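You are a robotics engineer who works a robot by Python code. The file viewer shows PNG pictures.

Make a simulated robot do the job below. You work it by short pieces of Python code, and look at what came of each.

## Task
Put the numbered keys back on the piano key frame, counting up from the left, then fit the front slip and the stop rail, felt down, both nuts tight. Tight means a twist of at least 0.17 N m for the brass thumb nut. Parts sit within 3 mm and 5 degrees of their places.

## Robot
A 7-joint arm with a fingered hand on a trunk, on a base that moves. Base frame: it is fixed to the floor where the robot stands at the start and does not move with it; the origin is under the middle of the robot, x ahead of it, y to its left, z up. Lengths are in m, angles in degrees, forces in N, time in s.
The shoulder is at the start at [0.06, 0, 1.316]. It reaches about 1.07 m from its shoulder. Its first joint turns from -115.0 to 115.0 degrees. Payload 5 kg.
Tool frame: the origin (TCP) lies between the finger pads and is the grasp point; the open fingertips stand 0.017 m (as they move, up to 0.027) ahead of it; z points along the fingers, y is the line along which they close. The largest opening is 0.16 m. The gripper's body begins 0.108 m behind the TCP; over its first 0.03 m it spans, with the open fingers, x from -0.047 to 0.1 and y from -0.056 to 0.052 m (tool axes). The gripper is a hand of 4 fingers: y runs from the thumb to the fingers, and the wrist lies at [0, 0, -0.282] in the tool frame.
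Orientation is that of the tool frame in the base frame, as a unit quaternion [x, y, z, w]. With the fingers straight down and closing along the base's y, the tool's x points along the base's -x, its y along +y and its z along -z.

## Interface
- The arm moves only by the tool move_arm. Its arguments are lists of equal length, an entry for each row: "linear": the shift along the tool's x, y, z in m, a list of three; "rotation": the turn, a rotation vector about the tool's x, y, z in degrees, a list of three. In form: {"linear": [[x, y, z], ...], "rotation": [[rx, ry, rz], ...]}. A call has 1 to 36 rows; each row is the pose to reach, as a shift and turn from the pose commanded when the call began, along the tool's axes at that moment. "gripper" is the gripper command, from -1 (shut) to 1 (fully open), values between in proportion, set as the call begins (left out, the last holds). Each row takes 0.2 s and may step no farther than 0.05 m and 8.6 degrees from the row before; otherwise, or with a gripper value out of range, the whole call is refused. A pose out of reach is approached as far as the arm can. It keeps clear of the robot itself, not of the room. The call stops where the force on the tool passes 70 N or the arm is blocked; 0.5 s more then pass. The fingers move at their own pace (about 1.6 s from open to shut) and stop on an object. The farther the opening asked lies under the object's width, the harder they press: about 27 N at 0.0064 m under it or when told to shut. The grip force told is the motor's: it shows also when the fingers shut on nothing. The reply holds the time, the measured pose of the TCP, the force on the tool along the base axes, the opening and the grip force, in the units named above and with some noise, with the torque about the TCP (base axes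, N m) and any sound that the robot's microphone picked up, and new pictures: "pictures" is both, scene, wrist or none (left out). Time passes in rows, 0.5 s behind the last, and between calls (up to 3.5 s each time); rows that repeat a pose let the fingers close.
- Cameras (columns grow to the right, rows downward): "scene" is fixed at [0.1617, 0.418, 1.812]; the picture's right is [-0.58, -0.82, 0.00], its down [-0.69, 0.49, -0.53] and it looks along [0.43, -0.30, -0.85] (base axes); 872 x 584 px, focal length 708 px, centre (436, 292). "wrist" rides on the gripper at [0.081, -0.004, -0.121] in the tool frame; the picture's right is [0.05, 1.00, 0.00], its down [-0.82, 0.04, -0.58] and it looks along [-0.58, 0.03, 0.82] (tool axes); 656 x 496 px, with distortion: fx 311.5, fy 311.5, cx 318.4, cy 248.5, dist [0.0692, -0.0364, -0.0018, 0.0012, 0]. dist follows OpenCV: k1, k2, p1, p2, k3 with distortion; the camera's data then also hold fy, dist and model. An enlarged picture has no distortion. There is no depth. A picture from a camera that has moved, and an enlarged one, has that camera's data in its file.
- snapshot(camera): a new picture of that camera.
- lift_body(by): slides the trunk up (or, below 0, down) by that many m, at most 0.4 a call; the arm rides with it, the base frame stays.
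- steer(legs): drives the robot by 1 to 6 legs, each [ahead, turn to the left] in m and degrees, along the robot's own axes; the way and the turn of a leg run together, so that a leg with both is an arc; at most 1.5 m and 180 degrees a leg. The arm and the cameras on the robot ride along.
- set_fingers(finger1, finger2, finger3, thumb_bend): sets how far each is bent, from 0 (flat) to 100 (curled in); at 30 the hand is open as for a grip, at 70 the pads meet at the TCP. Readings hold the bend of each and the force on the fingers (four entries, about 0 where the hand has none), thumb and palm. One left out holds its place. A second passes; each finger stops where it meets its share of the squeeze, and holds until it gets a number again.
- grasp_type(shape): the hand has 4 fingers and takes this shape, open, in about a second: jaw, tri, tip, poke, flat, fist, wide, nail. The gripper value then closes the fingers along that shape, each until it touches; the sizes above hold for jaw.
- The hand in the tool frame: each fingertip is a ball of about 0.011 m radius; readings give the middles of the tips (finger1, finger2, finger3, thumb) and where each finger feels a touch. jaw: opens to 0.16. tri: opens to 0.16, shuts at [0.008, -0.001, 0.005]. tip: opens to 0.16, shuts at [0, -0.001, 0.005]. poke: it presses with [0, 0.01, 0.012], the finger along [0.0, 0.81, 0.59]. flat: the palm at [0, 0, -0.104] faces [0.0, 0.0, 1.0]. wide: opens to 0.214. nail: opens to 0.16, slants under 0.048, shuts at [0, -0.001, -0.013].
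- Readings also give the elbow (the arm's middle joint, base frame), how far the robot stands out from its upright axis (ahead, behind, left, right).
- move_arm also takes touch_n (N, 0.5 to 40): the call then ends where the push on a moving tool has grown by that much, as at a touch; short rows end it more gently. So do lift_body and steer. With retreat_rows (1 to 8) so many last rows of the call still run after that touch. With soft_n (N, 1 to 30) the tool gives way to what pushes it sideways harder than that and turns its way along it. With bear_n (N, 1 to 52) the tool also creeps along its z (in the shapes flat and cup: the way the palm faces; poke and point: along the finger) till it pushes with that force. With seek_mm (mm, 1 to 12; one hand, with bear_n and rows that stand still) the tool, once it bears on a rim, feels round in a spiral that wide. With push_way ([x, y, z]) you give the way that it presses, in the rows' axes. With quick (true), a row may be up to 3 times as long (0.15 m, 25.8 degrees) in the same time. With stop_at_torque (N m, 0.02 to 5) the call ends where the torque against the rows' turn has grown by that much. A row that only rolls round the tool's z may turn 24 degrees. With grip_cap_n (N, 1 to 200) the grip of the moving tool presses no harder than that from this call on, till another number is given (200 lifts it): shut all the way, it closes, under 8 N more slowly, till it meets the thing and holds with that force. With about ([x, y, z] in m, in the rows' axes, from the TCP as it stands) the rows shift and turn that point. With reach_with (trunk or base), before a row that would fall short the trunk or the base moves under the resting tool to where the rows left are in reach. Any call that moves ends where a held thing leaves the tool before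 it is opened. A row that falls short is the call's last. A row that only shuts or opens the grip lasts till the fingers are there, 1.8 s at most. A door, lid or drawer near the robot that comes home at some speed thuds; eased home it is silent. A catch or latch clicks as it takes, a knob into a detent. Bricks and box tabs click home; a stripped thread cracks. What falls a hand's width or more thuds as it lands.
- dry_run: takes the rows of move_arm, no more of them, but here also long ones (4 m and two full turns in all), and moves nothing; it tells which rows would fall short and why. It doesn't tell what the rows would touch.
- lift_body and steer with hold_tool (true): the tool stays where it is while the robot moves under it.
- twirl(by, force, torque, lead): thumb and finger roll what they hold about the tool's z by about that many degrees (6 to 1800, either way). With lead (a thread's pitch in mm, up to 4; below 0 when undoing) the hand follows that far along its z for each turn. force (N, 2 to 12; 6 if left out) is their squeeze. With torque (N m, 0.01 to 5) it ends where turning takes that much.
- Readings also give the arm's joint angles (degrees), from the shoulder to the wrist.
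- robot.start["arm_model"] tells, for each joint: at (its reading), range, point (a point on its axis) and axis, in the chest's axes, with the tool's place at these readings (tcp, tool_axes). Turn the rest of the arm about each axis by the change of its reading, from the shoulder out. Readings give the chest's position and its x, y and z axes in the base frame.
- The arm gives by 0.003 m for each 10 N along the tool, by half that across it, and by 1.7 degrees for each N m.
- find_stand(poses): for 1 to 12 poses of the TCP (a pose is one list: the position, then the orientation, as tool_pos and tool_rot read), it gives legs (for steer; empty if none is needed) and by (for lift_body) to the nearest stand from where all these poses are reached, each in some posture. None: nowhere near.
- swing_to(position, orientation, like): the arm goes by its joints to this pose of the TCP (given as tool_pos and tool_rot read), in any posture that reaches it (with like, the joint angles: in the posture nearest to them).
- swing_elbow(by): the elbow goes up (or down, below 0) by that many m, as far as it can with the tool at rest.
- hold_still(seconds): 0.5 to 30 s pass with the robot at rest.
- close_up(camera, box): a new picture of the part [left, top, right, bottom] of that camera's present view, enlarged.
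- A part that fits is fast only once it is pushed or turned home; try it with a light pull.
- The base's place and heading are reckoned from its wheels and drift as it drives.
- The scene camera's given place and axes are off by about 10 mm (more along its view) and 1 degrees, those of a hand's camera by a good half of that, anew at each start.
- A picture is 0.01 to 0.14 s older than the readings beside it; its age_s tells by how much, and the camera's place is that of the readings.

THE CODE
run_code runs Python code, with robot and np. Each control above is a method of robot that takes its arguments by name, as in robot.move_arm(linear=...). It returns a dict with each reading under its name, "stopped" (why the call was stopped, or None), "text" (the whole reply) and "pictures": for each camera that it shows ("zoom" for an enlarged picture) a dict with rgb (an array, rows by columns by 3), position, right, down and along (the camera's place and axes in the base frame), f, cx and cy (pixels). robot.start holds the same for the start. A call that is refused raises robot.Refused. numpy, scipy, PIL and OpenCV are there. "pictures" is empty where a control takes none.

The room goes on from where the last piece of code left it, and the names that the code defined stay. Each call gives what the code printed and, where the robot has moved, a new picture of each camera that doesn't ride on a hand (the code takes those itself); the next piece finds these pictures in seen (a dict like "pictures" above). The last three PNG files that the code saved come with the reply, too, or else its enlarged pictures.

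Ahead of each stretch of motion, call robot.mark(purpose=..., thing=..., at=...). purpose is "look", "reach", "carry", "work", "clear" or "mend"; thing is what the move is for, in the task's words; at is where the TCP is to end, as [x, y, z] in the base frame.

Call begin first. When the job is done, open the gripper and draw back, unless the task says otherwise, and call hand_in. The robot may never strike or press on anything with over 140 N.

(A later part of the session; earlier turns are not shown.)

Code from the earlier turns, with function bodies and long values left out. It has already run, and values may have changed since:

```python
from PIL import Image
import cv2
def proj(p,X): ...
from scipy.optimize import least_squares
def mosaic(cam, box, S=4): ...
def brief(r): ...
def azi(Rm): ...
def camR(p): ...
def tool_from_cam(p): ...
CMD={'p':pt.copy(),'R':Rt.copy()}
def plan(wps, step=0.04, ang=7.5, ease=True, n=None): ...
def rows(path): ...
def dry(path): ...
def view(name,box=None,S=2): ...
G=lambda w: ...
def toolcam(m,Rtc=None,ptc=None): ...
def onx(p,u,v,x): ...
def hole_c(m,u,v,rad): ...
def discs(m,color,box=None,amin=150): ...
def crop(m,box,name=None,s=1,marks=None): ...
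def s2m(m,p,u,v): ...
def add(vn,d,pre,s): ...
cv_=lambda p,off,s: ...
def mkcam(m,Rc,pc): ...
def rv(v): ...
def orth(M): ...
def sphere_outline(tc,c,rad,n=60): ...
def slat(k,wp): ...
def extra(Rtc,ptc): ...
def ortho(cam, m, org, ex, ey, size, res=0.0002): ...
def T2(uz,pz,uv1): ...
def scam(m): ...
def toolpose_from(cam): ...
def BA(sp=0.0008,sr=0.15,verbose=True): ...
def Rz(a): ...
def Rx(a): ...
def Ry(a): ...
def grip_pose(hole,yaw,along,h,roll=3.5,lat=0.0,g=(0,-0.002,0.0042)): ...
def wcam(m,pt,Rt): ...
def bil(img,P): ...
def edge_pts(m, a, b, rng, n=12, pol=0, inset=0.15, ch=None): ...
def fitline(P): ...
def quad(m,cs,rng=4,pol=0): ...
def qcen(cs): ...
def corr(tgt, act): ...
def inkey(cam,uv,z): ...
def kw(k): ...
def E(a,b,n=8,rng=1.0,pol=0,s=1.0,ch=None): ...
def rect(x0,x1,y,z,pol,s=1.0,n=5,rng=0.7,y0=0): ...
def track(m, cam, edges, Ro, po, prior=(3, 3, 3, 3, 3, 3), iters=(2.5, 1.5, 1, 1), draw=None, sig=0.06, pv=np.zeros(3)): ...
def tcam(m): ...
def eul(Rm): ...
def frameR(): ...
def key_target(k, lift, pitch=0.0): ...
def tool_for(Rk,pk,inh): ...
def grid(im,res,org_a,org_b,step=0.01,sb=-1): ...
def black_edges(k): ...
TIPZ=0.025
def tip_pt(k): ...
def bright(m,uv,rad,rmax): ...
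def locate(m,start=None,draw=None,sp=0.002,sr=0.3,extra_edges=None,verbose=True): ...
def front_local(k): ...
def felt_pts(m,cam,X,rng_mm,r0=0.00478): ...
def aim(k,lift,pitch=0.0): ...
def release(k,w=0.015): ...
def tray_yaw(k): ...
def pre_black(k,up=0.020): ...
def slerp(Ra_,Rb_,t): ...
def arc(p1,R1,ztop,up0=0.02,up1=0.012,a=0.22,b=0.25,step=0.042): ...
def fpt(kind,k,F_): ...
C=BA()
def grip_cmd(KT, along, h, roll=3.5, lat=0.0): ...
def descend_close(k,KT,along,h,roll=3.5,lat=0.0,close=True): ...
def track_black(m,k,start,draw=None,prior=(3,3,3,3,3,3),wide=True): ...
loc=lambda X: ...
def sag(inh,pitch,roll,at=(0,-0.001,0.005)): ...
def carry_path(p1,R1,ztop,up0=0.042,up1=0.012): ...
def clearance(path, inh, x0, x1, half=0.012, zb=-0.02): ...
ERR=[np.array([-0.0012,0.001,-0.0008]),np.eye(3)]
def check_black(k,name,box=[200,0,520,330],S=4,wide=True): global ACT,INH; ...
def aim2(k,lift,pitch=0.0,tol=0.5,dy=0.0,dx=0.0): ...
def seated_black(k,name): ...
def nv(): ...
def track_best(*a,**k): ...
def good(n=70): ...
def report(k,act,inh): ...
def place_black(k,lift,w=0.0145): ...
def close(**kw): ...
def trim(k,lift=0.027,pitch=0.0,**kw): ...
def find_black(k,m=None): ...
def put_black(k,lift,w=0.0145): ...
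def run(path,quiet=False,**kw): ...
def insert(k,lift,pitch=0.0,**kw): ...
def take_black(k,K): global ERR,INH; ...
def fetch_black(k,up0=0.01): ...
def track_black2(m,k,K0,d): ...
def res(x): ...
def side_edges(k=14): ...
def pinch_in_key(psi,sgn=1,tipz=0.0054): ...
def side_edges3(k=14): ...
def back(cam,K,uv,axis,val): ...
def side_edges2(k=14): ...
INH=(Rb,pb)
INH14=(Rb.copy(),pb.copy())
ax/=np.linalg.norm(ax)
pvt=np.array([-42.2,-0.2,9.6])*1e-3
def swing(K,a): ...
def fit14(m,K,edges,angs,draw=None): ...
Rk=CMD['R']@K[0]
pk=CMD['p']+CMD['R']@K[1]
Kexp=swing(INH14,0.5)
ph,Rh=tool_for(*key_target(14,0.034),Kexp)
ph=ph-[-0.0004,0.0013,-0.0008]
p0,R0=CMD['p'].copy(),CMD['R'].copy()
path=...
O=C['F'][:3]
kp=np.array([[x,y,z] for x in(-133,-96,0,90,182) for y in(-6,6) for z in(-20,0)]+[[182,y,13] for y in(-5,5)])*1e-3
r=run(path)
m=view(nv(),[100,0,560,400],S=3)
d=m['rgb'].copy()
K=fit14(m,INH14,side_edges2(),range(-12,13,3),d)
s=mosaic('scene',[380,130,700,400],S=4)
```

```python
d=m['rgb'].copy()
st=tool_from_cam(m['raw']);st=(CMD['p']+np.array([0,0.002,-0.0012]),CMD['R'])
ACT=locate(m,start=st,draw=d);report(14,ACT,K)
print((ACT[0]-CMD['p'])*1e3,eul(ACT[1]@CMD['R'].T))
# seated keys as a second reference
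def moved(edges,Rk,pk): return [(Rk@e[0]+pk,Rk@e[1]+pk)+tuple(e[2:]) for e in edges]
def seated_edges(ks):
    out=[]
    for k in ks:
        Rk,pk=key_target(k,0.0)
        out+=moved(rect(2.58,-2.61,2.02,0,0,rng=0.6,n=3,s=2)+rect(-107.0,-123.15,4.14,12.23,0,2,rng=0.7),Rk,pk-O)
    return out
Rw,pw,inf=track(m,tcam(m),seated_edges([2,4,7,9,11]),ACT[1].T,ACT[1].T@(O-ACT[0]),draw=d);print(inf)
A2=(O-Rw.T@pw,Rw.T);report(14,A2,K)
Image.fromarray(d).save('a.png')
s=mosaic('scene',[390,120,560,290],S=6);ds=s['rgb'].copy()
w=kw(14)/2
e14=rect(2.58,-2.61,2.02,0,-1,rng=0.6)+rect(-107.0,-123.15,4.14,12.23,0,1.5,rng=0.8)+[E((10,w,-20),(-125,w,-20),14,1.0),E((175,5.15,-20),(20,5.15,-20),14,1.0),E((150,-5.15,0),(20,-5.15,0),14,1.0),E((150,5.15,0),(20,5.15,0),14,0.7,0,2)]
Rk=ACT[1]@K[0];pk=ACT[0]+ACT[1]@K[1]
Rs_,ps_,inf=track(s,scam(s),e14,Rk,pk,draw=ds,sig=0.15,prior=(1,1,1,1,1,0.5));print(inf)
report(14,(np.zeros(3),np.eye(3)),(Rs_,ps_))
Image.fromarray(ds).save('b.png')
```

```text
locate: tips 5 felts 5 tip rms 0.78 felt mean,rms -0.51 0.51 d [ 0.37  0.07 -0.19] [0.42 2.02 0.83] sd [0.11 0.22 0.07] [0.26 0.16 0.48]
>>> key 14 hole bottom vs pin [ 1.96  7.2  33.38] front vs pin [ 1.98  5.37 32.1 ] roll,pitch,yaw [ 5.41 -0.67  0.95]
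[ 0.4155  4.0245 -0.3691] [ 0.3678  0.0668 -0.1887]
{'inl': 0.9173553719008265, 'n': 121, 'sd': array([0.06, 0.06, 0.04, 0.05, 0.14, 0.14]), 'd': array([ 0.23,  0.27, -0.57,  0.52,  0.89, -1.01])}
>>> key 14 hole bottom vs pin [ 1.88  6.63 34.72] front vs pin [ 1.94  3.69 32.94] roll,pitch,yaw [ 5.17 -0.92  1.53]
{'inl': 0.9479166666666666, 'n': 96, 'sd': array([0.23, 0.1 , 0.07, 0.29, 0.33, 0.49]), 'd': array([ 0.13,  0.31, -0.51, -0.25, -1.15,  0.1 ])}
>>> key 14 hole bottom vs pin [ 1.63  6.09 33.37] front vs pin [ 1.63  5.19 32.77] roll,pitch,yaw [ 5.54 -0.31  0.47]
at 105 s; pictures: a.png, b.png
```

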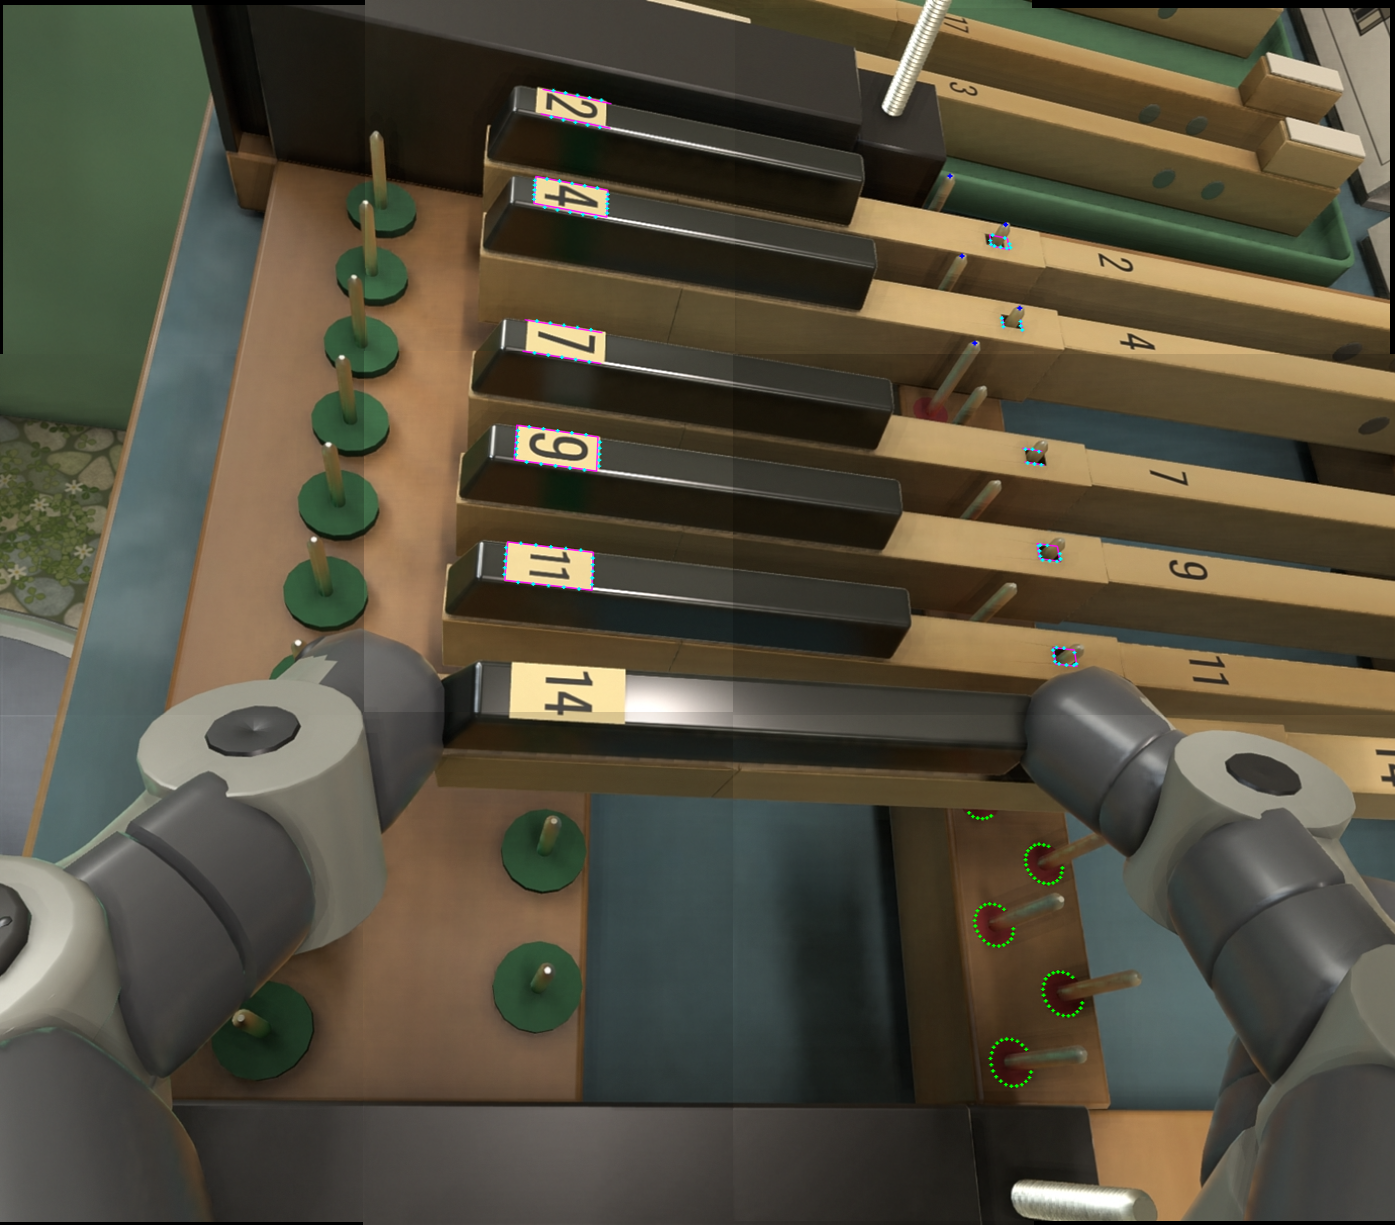

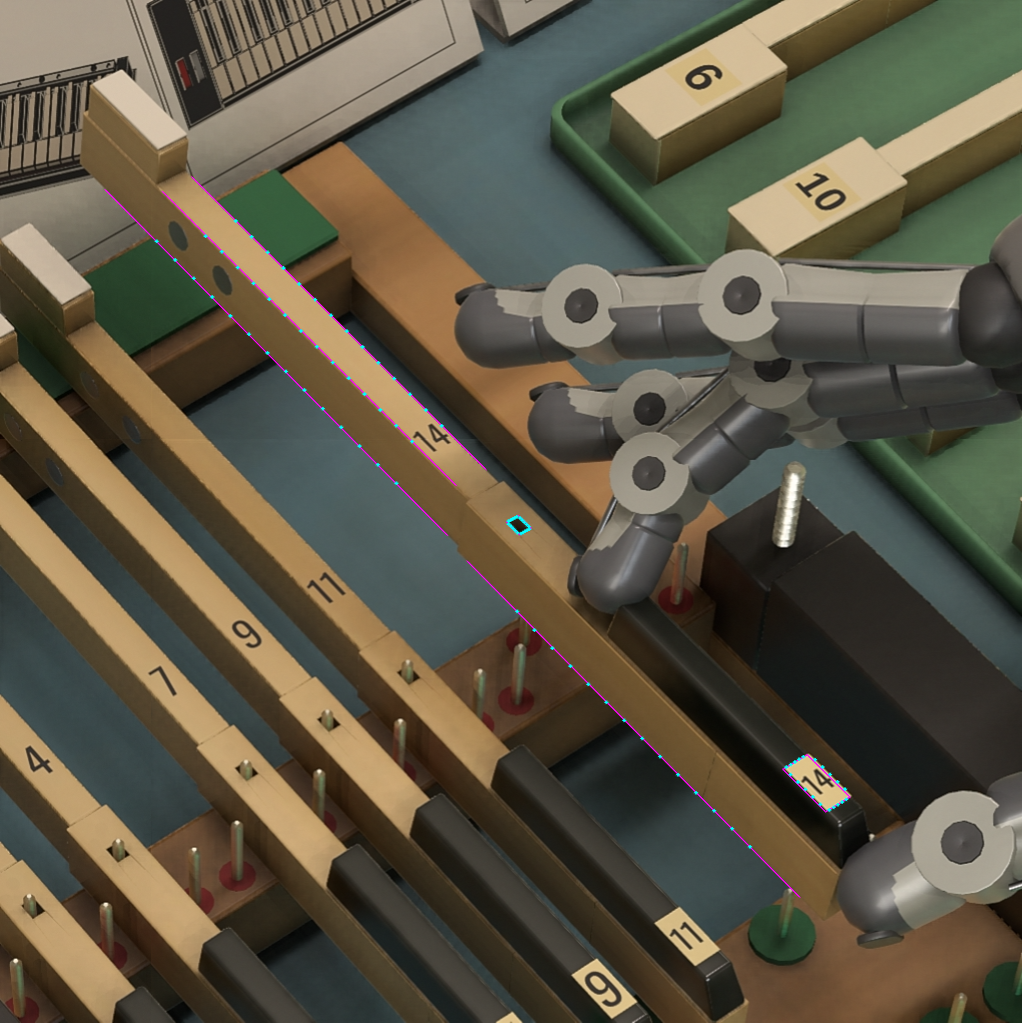

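```python
print(TIPZ)
def ftip(k):
    p=fpt('grn',k,C['F']).copy();p[2]=O[2]+0.0105;return p
d=m['rgb'].copy();cam=wcam(m,*ACT)
for k in range(1,18):
    for X in (ftip(k),tip_pt(k),fpt('grn',k,C['F'])):
        u=proj(cam,X);cv2.circle(d,tuple((u*16).astype(int)),24,(0,255,255),-1,cv2.LINE_AA,4)
    X=fpt('grn',k,C['F'])
    P=np.array([proj(cam,X+0.009*np.array([np.cos(a),np.sin(a),0])) for a in np.linspace(0,2*np.pi,24)])
    for u in P: cv2.circle(d,tuple((u*16).astype(int)),12,(255,0,255),-1,cv2.LINE_AA,4)
Image.fromarray(cv2.resize(d[100:1120,180:680],None,fx=1.5,fy=1.5,interpolation=cv2.INTER_CUBIC)).save('a.png')
Image.fromarray(cv2.resize(d[100:1120,880:1200],None,fx=1.5,fy=1.5,interpolation=cv2.INTER_CUBIC)).save('b.png')
```

```text
0.025
at 105 s; pictures: a.png, b.png
```

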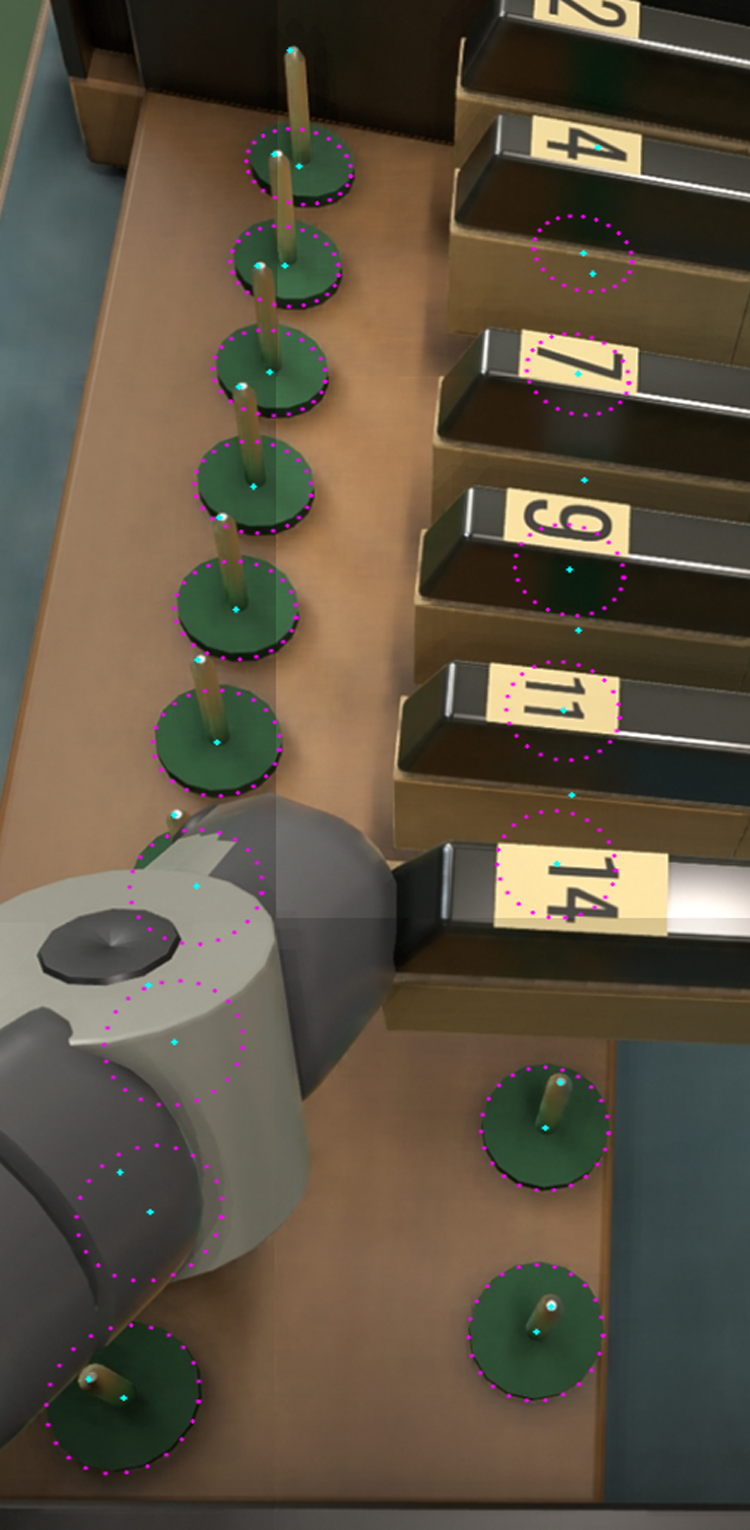

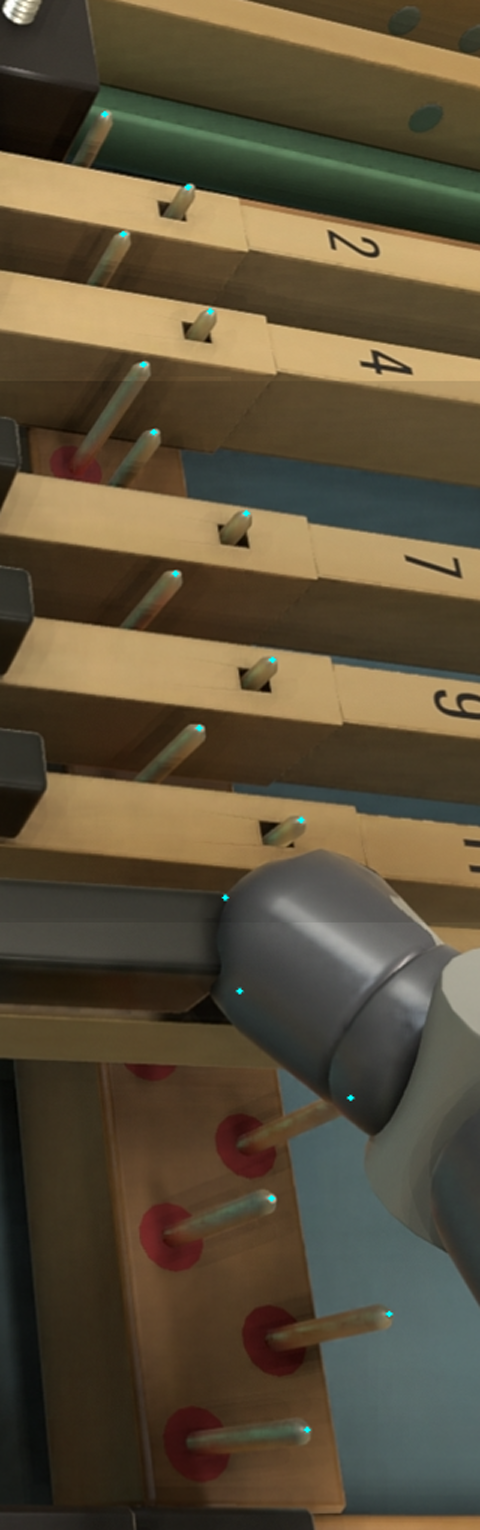

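```python
def locate2(m,start,draw=None,sp=0.002,sr=0.3,front=True,rngs=(3.0,1.2,0.5),verbose=True):
    pt0,Rt0=start;x=np.zeros(6)
    pose=lambda x:(pt0+x[3:],rv(x[:3])@Rt0)
    for rng in rngs:
        cam=wcam(m,*pose(x));tips=[];fel=[]
        for k in range(1,18):
            for X in ([tip_pt(k),ftip(k)] if front else [tip_pt(k)]):
                z=(X-cam['position'])@cam['along']
                if z<0.03: continue
                ppm=cam['f']/z*1e-3
                q=bright(m,proj(cam,X),rng*ppm,1.3*ppm)
                if q is not None: tips.append((X,q,ppm))
            X=fpt('red',k,C['F']);P=felt_pts(m,cam,X,rng)
            if len(P)>=4: fel.append((X,np.array(P)))
        def res(x):
            cam=wcam(m,*pose(x));e=[x[:3]/np.radians(sr),x[3:]/sp]
            for X,q,ppm in tips: e.append((proj(cam,X)-q)/max(0.06*ppm,0.5))
            Rc=camR(cam)
            for X,P in fel:
                D=np.c_[(P[:,0]-cam['cx'])/cam['f'],(P[:,1]-cam['cy'])/cam['f'],np.ones(len(P))]@Rc.T
                Q=cam['position']+D*((X[2]-cam['position'][2])/D[:,2])[:,None]
                e.append((np.linalg.norm((Q-X)[:,:2],axis=1)-0.00465)/0.00018)
            return np.concatenate(e)
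        sol=least_squares(res,x,x_scale=1e-3,loss='soft_l1' if rng>2 else 'cauchy',f_scale=1.5);x=sol.x
    sd=np.sqrt(np.diag(np.linalg.inv(sol.jac.T@sol.jac)))
    if verbose: print('locate: tips',len(tips),'felts',len(fel),'tip med',np.median(np.abs(sol.fun[6:6+2*len(tips)])).round(2) if tips else None,'d',np.degrees(x[:3]).round(2),(x[3:]*1e3).round(2),'sd',np.degrees(sd[:3]).round(2),(sd[3:]*1e3).round(2))
    if draw is not None:
        for X,q,_ in tips: cv2.circle(draw,tuple((q*16).astype(int)),30,(0,0,255),-1,cv2.LINE_AA,4)
        for X,P in fel:
            for p in P: cv2.circle(draw,tuple((p*16).astype(int)),20,(0,255,0),-1,cv2.LINE_AA,4)
    return pose(x)
def track2(views,Ro,po,prior=(3,3,3,3,3,3),iters=(1.5,1,1),pv=np.zeros(3)):
    # views: (picture, camera, edges, sig in mm, drawing or None); pose in the cameras' frame
    x=np.zeros(6);sd0=np.r_[np.radians(prior[:3]),np.array(prior[3:])*1e-3]
    def pose(x):
        Rn=Ro@rv(x[:3]);return Rn,po+Ro@pv+Ro@x[3:]-Rn@pv
    for mult in iters:
        Rn,pn=pose(x);meas=[]
        for vi,(m,cam,edges,sig,draw) in enumerate(views):
            for a,b,n,rng,pol,s,ch in edges:
                A=Rn@a+pn;B=Rn@b+pn;za=(A-cam['position'])@cam['along'];zb_=(B-cam['position'])@cam['along']
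                if min(za,zb_)<0.02: continue
                ppm=cam['f']/((za+zb_)/2)*1e-3
                P=edge_pts(m,proj(cam,A),proj(cam,B),max(2,rng*mult*ppm),n=n,pol=pol,ch=ch)
                if len(P): meas.append((a,b,P,s*max(sig*ppm,0.4),vi))
        def res(x):
            Rn,pn=pose(x);e=[x/sd0]
            for a,b,P,s,vi in meas:
                cam=views[vi][1];ua,ub=proj(cam,Rn@a+pn),proj(cam,Rn@b+pn);d=(ub-ua)/np.linalg.norm(ub-ua)
                e.append((P-ua)@np.array([-d[1],d[0]])/s)
            return np.concatenate(e)
        sol=least_squares(res,x,x_scale=1e-3,loss='cauchy',f_scale=1.5);x=sol.x
    Rn,pn=pose(x);sd=np.sqrt(np.diag(np.linalg.inv(sol.jac.T@sol.jac)))
    vid=np.concatenate([[q[4]]*len(q[2]) for q in meas]);ok=np.abs(sol.fun[6:])<2
    info=dict(inl=float(ok.mean()),n=len(ok),per=[(int(ok[vid==i].sum()),int((vid==i).sum())) for i in range(len(views))],sd=np.r_[np.degrees(sd[:3]),sd[3:]*1e3].round(2),d=np.r_[np.degrees(x[:3]),x[3:]*1e3].round(2))
    for a,b,P,s,vi in meas:
        cam,draw=views[vi][1],views[vi][4]
        if draw is None: continue
        ua,ub=proj(cam,Rn@a+pn),proj(cam,Rn@b+pn)
        cv2.line(draw,tuple((ua*16).astype(int)),tuple((ub*16).astype(int)),(255,0,255),1,cv2.LINE_AA,4)
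        for p in P: cv2.circle(draw,tuple((p*16).astype(int)),20,(0,255,255),-1,cv2.LINE_AA,4)
    return Rn,pn,info
e14s=rect(2.58,-2.61,2.02,0,-1,rng=0.6)+rect(-107.0,-123.15,4.14,12.23,0,1.5,rng=0.8)+[E((10,w,-20),(-125,w,-20),14,1.0,0,1.5),E((175,5.15,-20),(20,5.15,-20),10,1.0,0,2),E((150,-5.15,0),(20,-5.15,0),10,1.0,0,2),E((150,5.15,0),(20,5.15,0),10,0.7,0,2)]
def both14(m,s,K,start):
    global INH,ACT
    d=m['rgb'].copy();ds=s['rgb'].copy()
    ACT=locate2(m,start,draw=d)
    Rk,pk,inf=track2([(m,wcam(m,*ACT),side_edges2(),0.08,d),(s,scam(s),e14s,0.1,ds)],ACT[1]@K[0],ACT[0]+ACT[1]@K[1]);print(inf)
    INH=(ACT[1].T@Rk,ACT[1].T@(pk-ACT[0]));ERR[:]=[ACT[0]-CMD['p'],ACT[1]@CMD['R'].T];print('err',ERR[0]*1e3,eul(ERR[1]))
    report(14,ACT,INH);return d,ds
d,ds=both14(m,s,K,ACT)
# check of the scene camera on seated keys' holes
for k in (7,9,11):
    Rk,pk=key_target(k,0.0)
    u=proj(scam(s),tip_pt(k));q=bright(s,u,4,5);print(k,u,q)
for k in (8,10,12,13,17):
    u=proj(scam(s),tip_pt(k));q=bright(s,u,4,5);print(k,u,q)
print(s['f'])
```

```text
locate: tips 12 felts 5 tip med 0.41 d [-0.07  0.06  0.13] [-0.09 -0.16  0.23] sd [0.04 0.05 0.03] [0.1  0.06 0.07]
{'inl': 0.9015151515151515, 'n': 132, 'per': [(78, 86), (41, 46)], 'sd': array([0.07, 0.05, 0.04, 0.02, 0.08, 0.08]), 'd': array([ 0.2 ,  0.27,  0.03, -0.14, -0.15,  0.14])}
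err [ 0.3264  3.863  -0.1353] [ 0.297   0.129  -0.0607]
>>> key 14 hole bottom vs pin [ 1.58  7.13 33.62] front vs pin [ 1.61  4.95 32.98] roll,pitch,yaw [ 5.53 -0.33  1.13]
7 [245.5074 761.2924] [245.6154 761.3846]
9 [327.0696 710.814 ] None
11 [407.4066 661.0939] None
8 [318.8585 770.9439] [318.875 770.875]
10 [399.9755 720.3238] [400.  720.5]
12 [479.8722 670.4653] None
13 [520.3552 645.2023] None
17 [683.0403 543.6807] None
4260.4
at 105 s; pictures: none, as the robot has not moved
```

```python
d=m['rgb'].copy();ds=s['rgb'].copy()
Rk,pk,inf=track2([(m,wcam(m,*ACT),side_edges2(),0.08,d),(s,scam(s),e14s,0.1,ds)],Rs_,ps_,iters=(2.5,1.5,1.2));print(inf)
report(14,(np.zeros(3),np.eye(3)),(Rk,pk))
Image.fromarray(cv2.resize(d[620:860,400:1395],None,fx=1.6,fy=1.6,interpolation=cv2.INTER_CUBIC)).save('a.png')
Image.fromarray(cv2.resize(ds[400:950,400:900],None,fx=2.4,fy=2.4,interpolation=cv2.INTER_CUBIC)).save('b.png')
```

```text
{'inl': 0.8224852071005917, 'n': 169, 'per': [(60, 85), (79, 84)], 'sd': array([0.11, 0.07, 0.04, 0.03, 0.08, 0.11]), 'd': array([ 0.43, -0.08,  0.13,  0.03,  0.15,  0.19])}
>>> key 14 hole bottom vs pin [ 1.68  6.38 33.59] front vs pin [ 1.69  5.25 32.8 ] roll,pitch,yaw [ 5.97 -0.41  0.59]
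at 105 s; pictures: a.png, b.png
```

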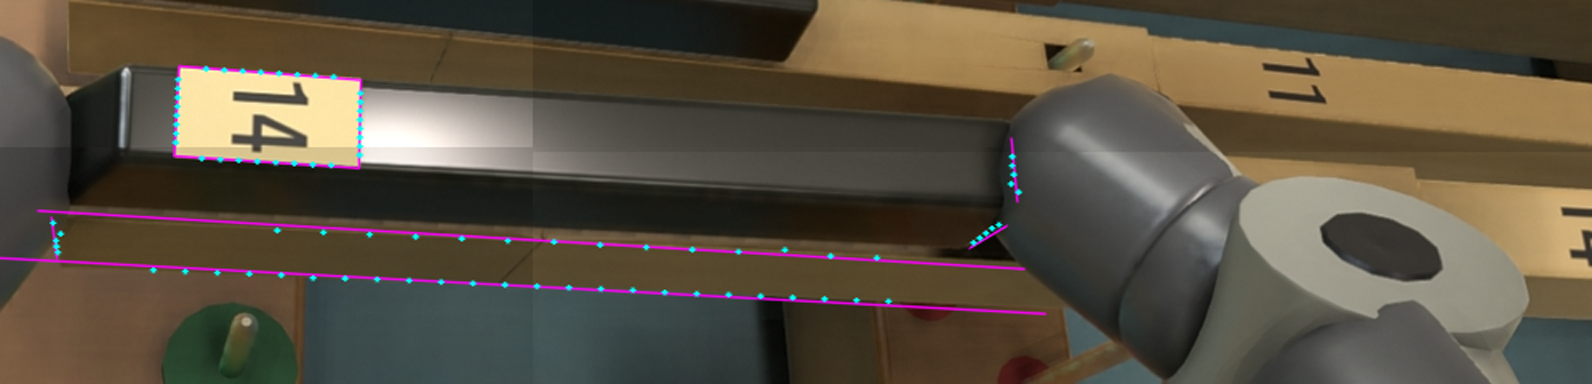

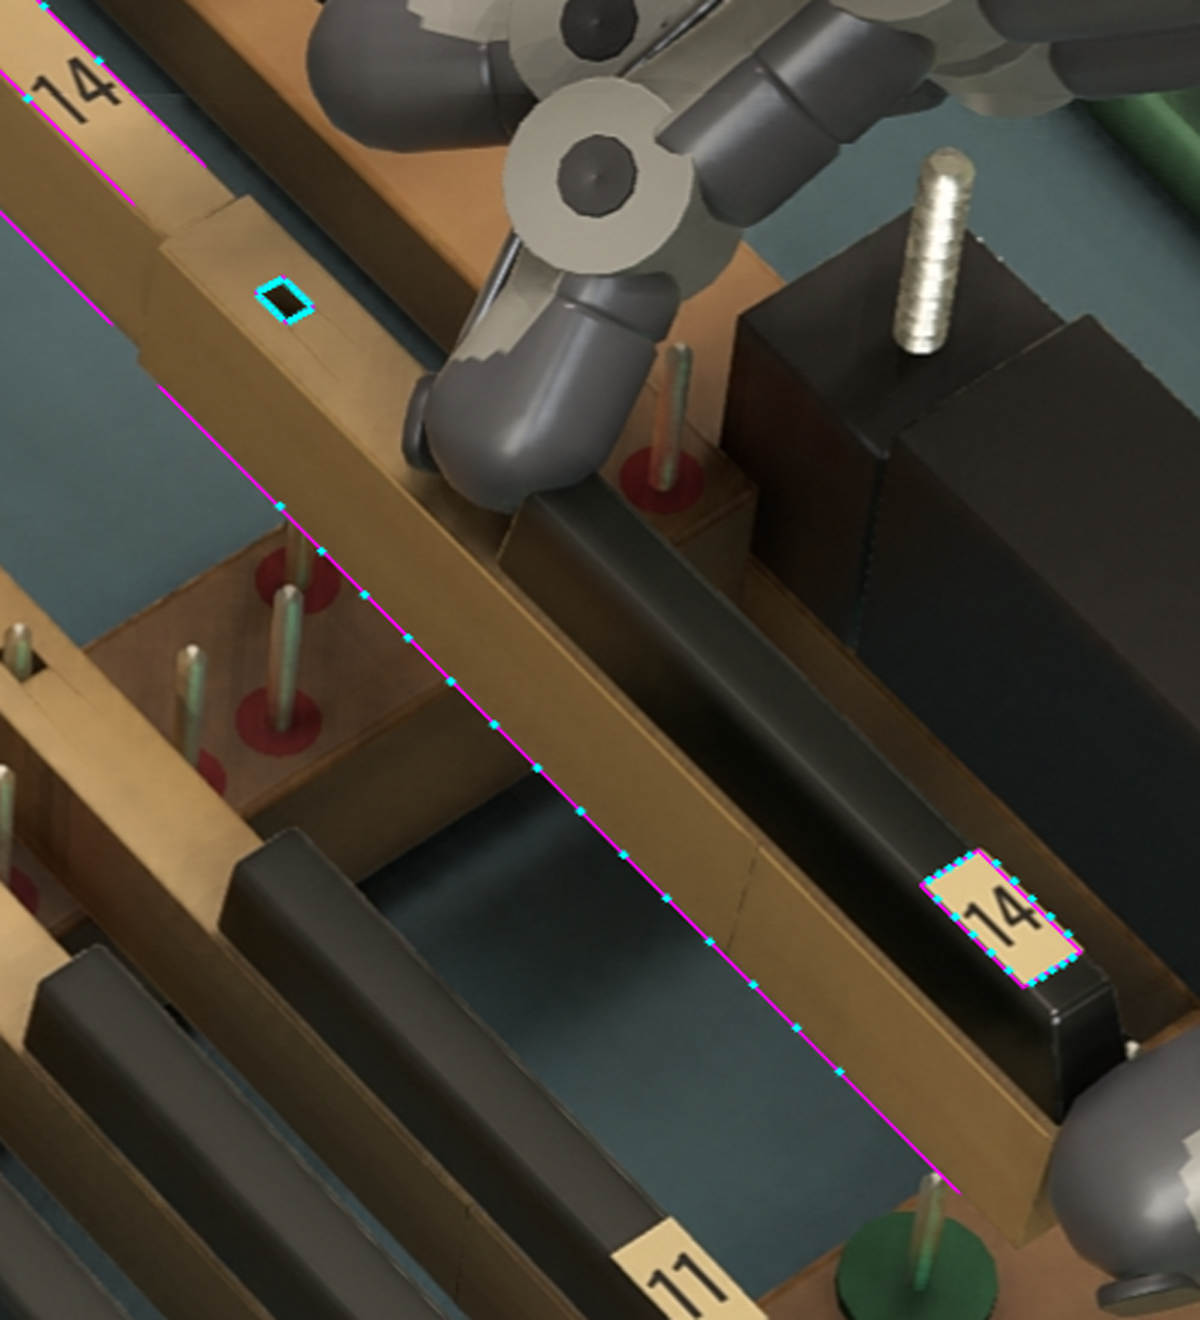

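```python
INH=(ACT[1].T@Rk,ACT[1].T@(pk-ACT[0]))
pc,Rc=aim2(14,0.0275,tol=0.0)
r=run([(CMD['p']+(pc-CMD['p'])*0.6,slerp(CMD['R'],Rc,0.6)),(pc,Rc)],touch_n=3)
def look14():
    m=view(nv(),[100,0,560,400],S=3);s=mosaic('scene',[390,130,560,300],S=6)
    global INH,ACT
    d=m['rgb'].copy();ds=s['rgb'].copy()
    ACT=locate2(m,(CMD['p']+ERR[0],ERR[1]@CMD['R']),draw=d)
    K=fit14(m,INH,side_edges2(),(-3,0,3));report(14,ACT,K)
    Rk,pk,inf=track2([(s,scam(s),e14s,0.1,None)],ACT[1]@K[0],ACT[0]+ACT[1]@K[1],prior=(1,1,1,1,1,0.5),iters=(2.5,1.5,1))
    Rk,pk,inf=track2([(m,wcam(m,*ACT),side_edges2(),0.1,d),(s,scam(s),e14s,0.1,ds)],Rk,pk,iters=(2.5,1.5,1.2));print(inf)
    INH=(ACT[1].T@Rk,ACT[1].T@(pk-ACT[0]));ERR[:]=[ACT[0]-CMD['p'],ACT[1]@CMD['R'].T];print('err',ERR[0]*1e3,eul(ERR[1]))
    report(14,ACT,INH);Image.fromarray(d).save('a.png');Image.fromarray(ds).save('b.png');return m,s
m,s=look14()
```

```text
t 105.8 cmd [ 0.596  -0.0696  0.9097] 101.36 rows 2 pos [0.5965, -0.069, 0.91] F [-0.1, 0.3, -0.9] T [-0.01, 0.04, 0.02] w 0.1585 ff [0.0, 9.7, 0.1, 0.1, 9.7, 0.0] J7 -44.8 {}
v54 cam-derived tool [ 0.5965 -0.0679  0.9086] diff mm [ 0.5311  1.7566 -1.0716] rot diff [ 0.1276 -0.1546  0.1234] (1225, 1395, 3) 967.4
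locate: tips 10 felts 4 tip med 0.31 d [-0.08 -0.18  0.06] [ 0.19 -1.53 -0.  ] sd [0.04 0.06 0.03] [0.1  0.06 0.08]
start -3 {'inl': 0.8470588235294118, 'n': 85, 'sd': array([0.07, 0.11, 0.05, 0.03, 0.04, 0.12]), 'd': array([ 0.  ,  0.01,  0.  , -0.  , -0.  ,  0.01])} [-12.5159  94.3151  19.5035] [ 5.6596 -0.1321  1.5843]
>>> key 14 hole bottom vs pin [-0.04 -0.22 26.95] front vs pin [-0.03 -1.9  27.58] roll,pitch,yaw [-0.58  0.33  0.87]
{'inl': 0.8941176470588236, 'n': 170, 'per': [(68, 86), (84, 84)], 'sd': array([0.1 , 0.04, 0.03, 0.03, 0.05, 0.07]), 'd': array([-0.4 , -0.07,  0.05, -0.2 ,  0.26,  0.4 ])}
err [ 0.521   2.3296 -0.14  ] [ 0.2181 -0.0466 -0.0012]
>>> key 14 hole bottom vs pin [ 0.23 -1.01 27.62] front vs pin [ 0.23 -1.5  27.36] roll,pitch,yaw [ 0.08 -0.14  0.26]
at 106 s; pictures: scene, a.png, b.png
```

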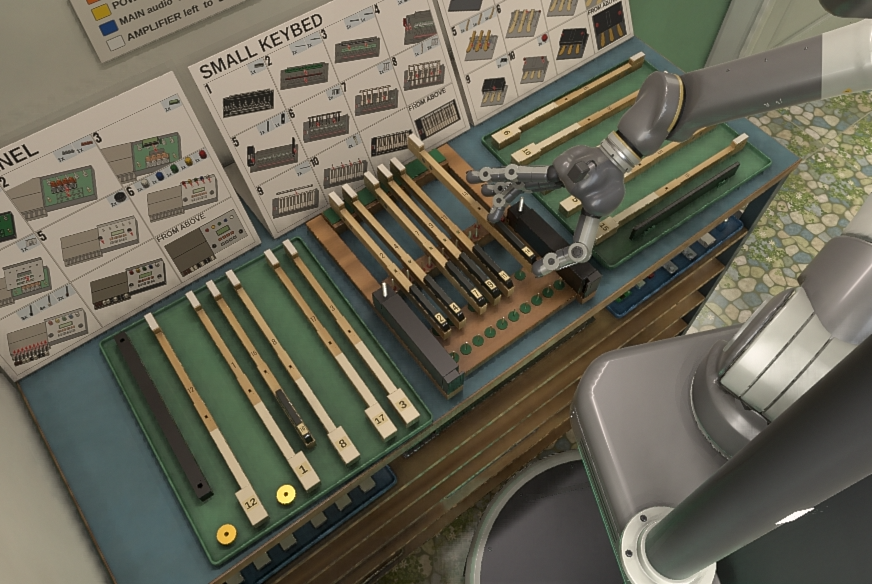

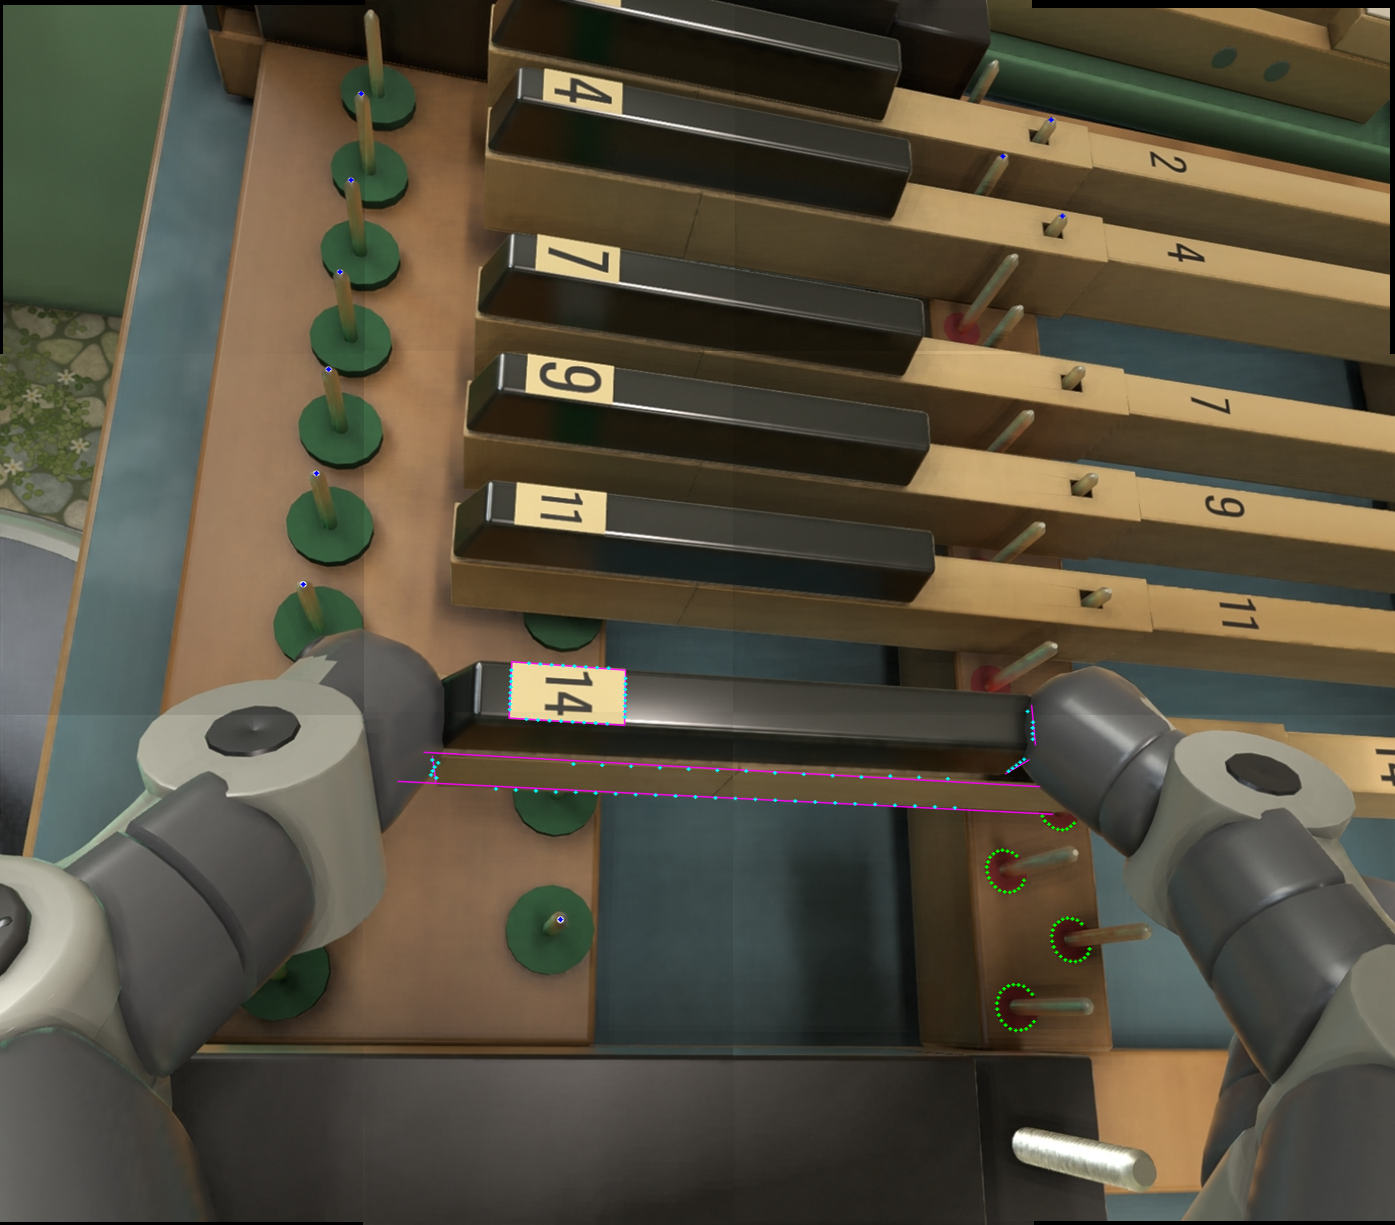

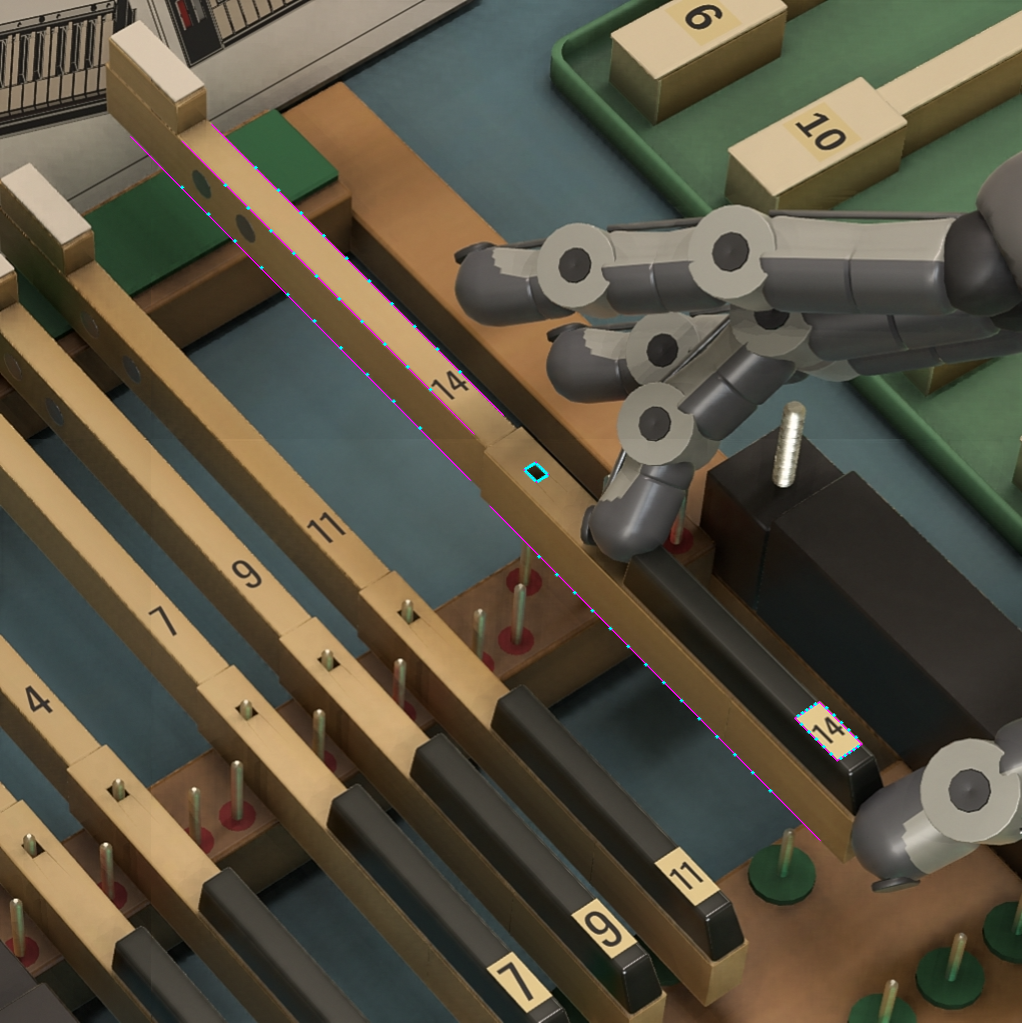

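```python
r=insert(14,0.0065,dy=-0.0002,tol=0.2)
m,s=look14()
```

```text
STOPPED stopped in row 4: the force on the tool changed by as much as was asked; the commanded pose now lies on the row's line, as far along as the tool got
t 107.5 cmd [ 0.5958 -0.0684  0.8953] 101.1 rows 4 pos [0.5967, -0.0676, 0.8946] F [0.7, 0.7, 0.2] T [-0.03, 0.01, 0.02] w 0.1529 ff [0.0, 9.7, 1.0, 0.1, 9.7, 0.1] J7 -44.7 {'stopped in row 4': "the force on the tool changed by as much as was asked; the commanded pose now lies on the row's line, as far along as the tool got"}
v55 cam-derived tool [ 0.5949 -0.0673  0.8924] diff mm [-0.8229  1.1156 -2.862 ] rot diff [-0.2457 -0.3687  0.1509] (1225, 1395, 3) 967.4
locate: tips 12 felts 3 tip med 0.47 d [-0.37 -0.35  0.05] [ 0.87  0.45 -0.53] sd [0.04 0.05 0.03] [0.09 0.05 0.08]
start -3 {'inl': 0.8160919540229885, 'n': 87, 'sd': array([0.07, 0.08, 0.04, 0.02, 0.03, 0.09]), 'd': array([ 0.01, -0.01, -0.01,  0.  , -0.01,  0.02])} [-12.2615  94.6914  18.6552] [ 4.8983 -0.87    1.1439]
>>> key 14 hole bottom vs pin [ 1.31  0.19 13.37] front vs pin [ 1.33 -0.42 11.85] roll,pitch,yaw [-1.73 -0.79  0.31]
{'inl': 0.9112426035502958, 'n': 169, 'per': [(70, 85), (84, 84)], 'sd': array([0.09, 0.05, 0.03, 0.03, 0.04, 0.07]), 'd': array([-0.45, -0.19,  0.12,  0.14, -0.06, -0.17])}
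err [ 1.3895  2.7836 -0.6681] [-0.1481 -0.3935  0.0544]
>>> key 14 hole bottom vs pin [ 1.11 -0.22 13.29] front vs pin [ 1.11 -0.28 12.34] roll,pitch,yaw [-1.1  -0.49  0.03]
at 108 s; pictures: scene, a.png, b.png
```

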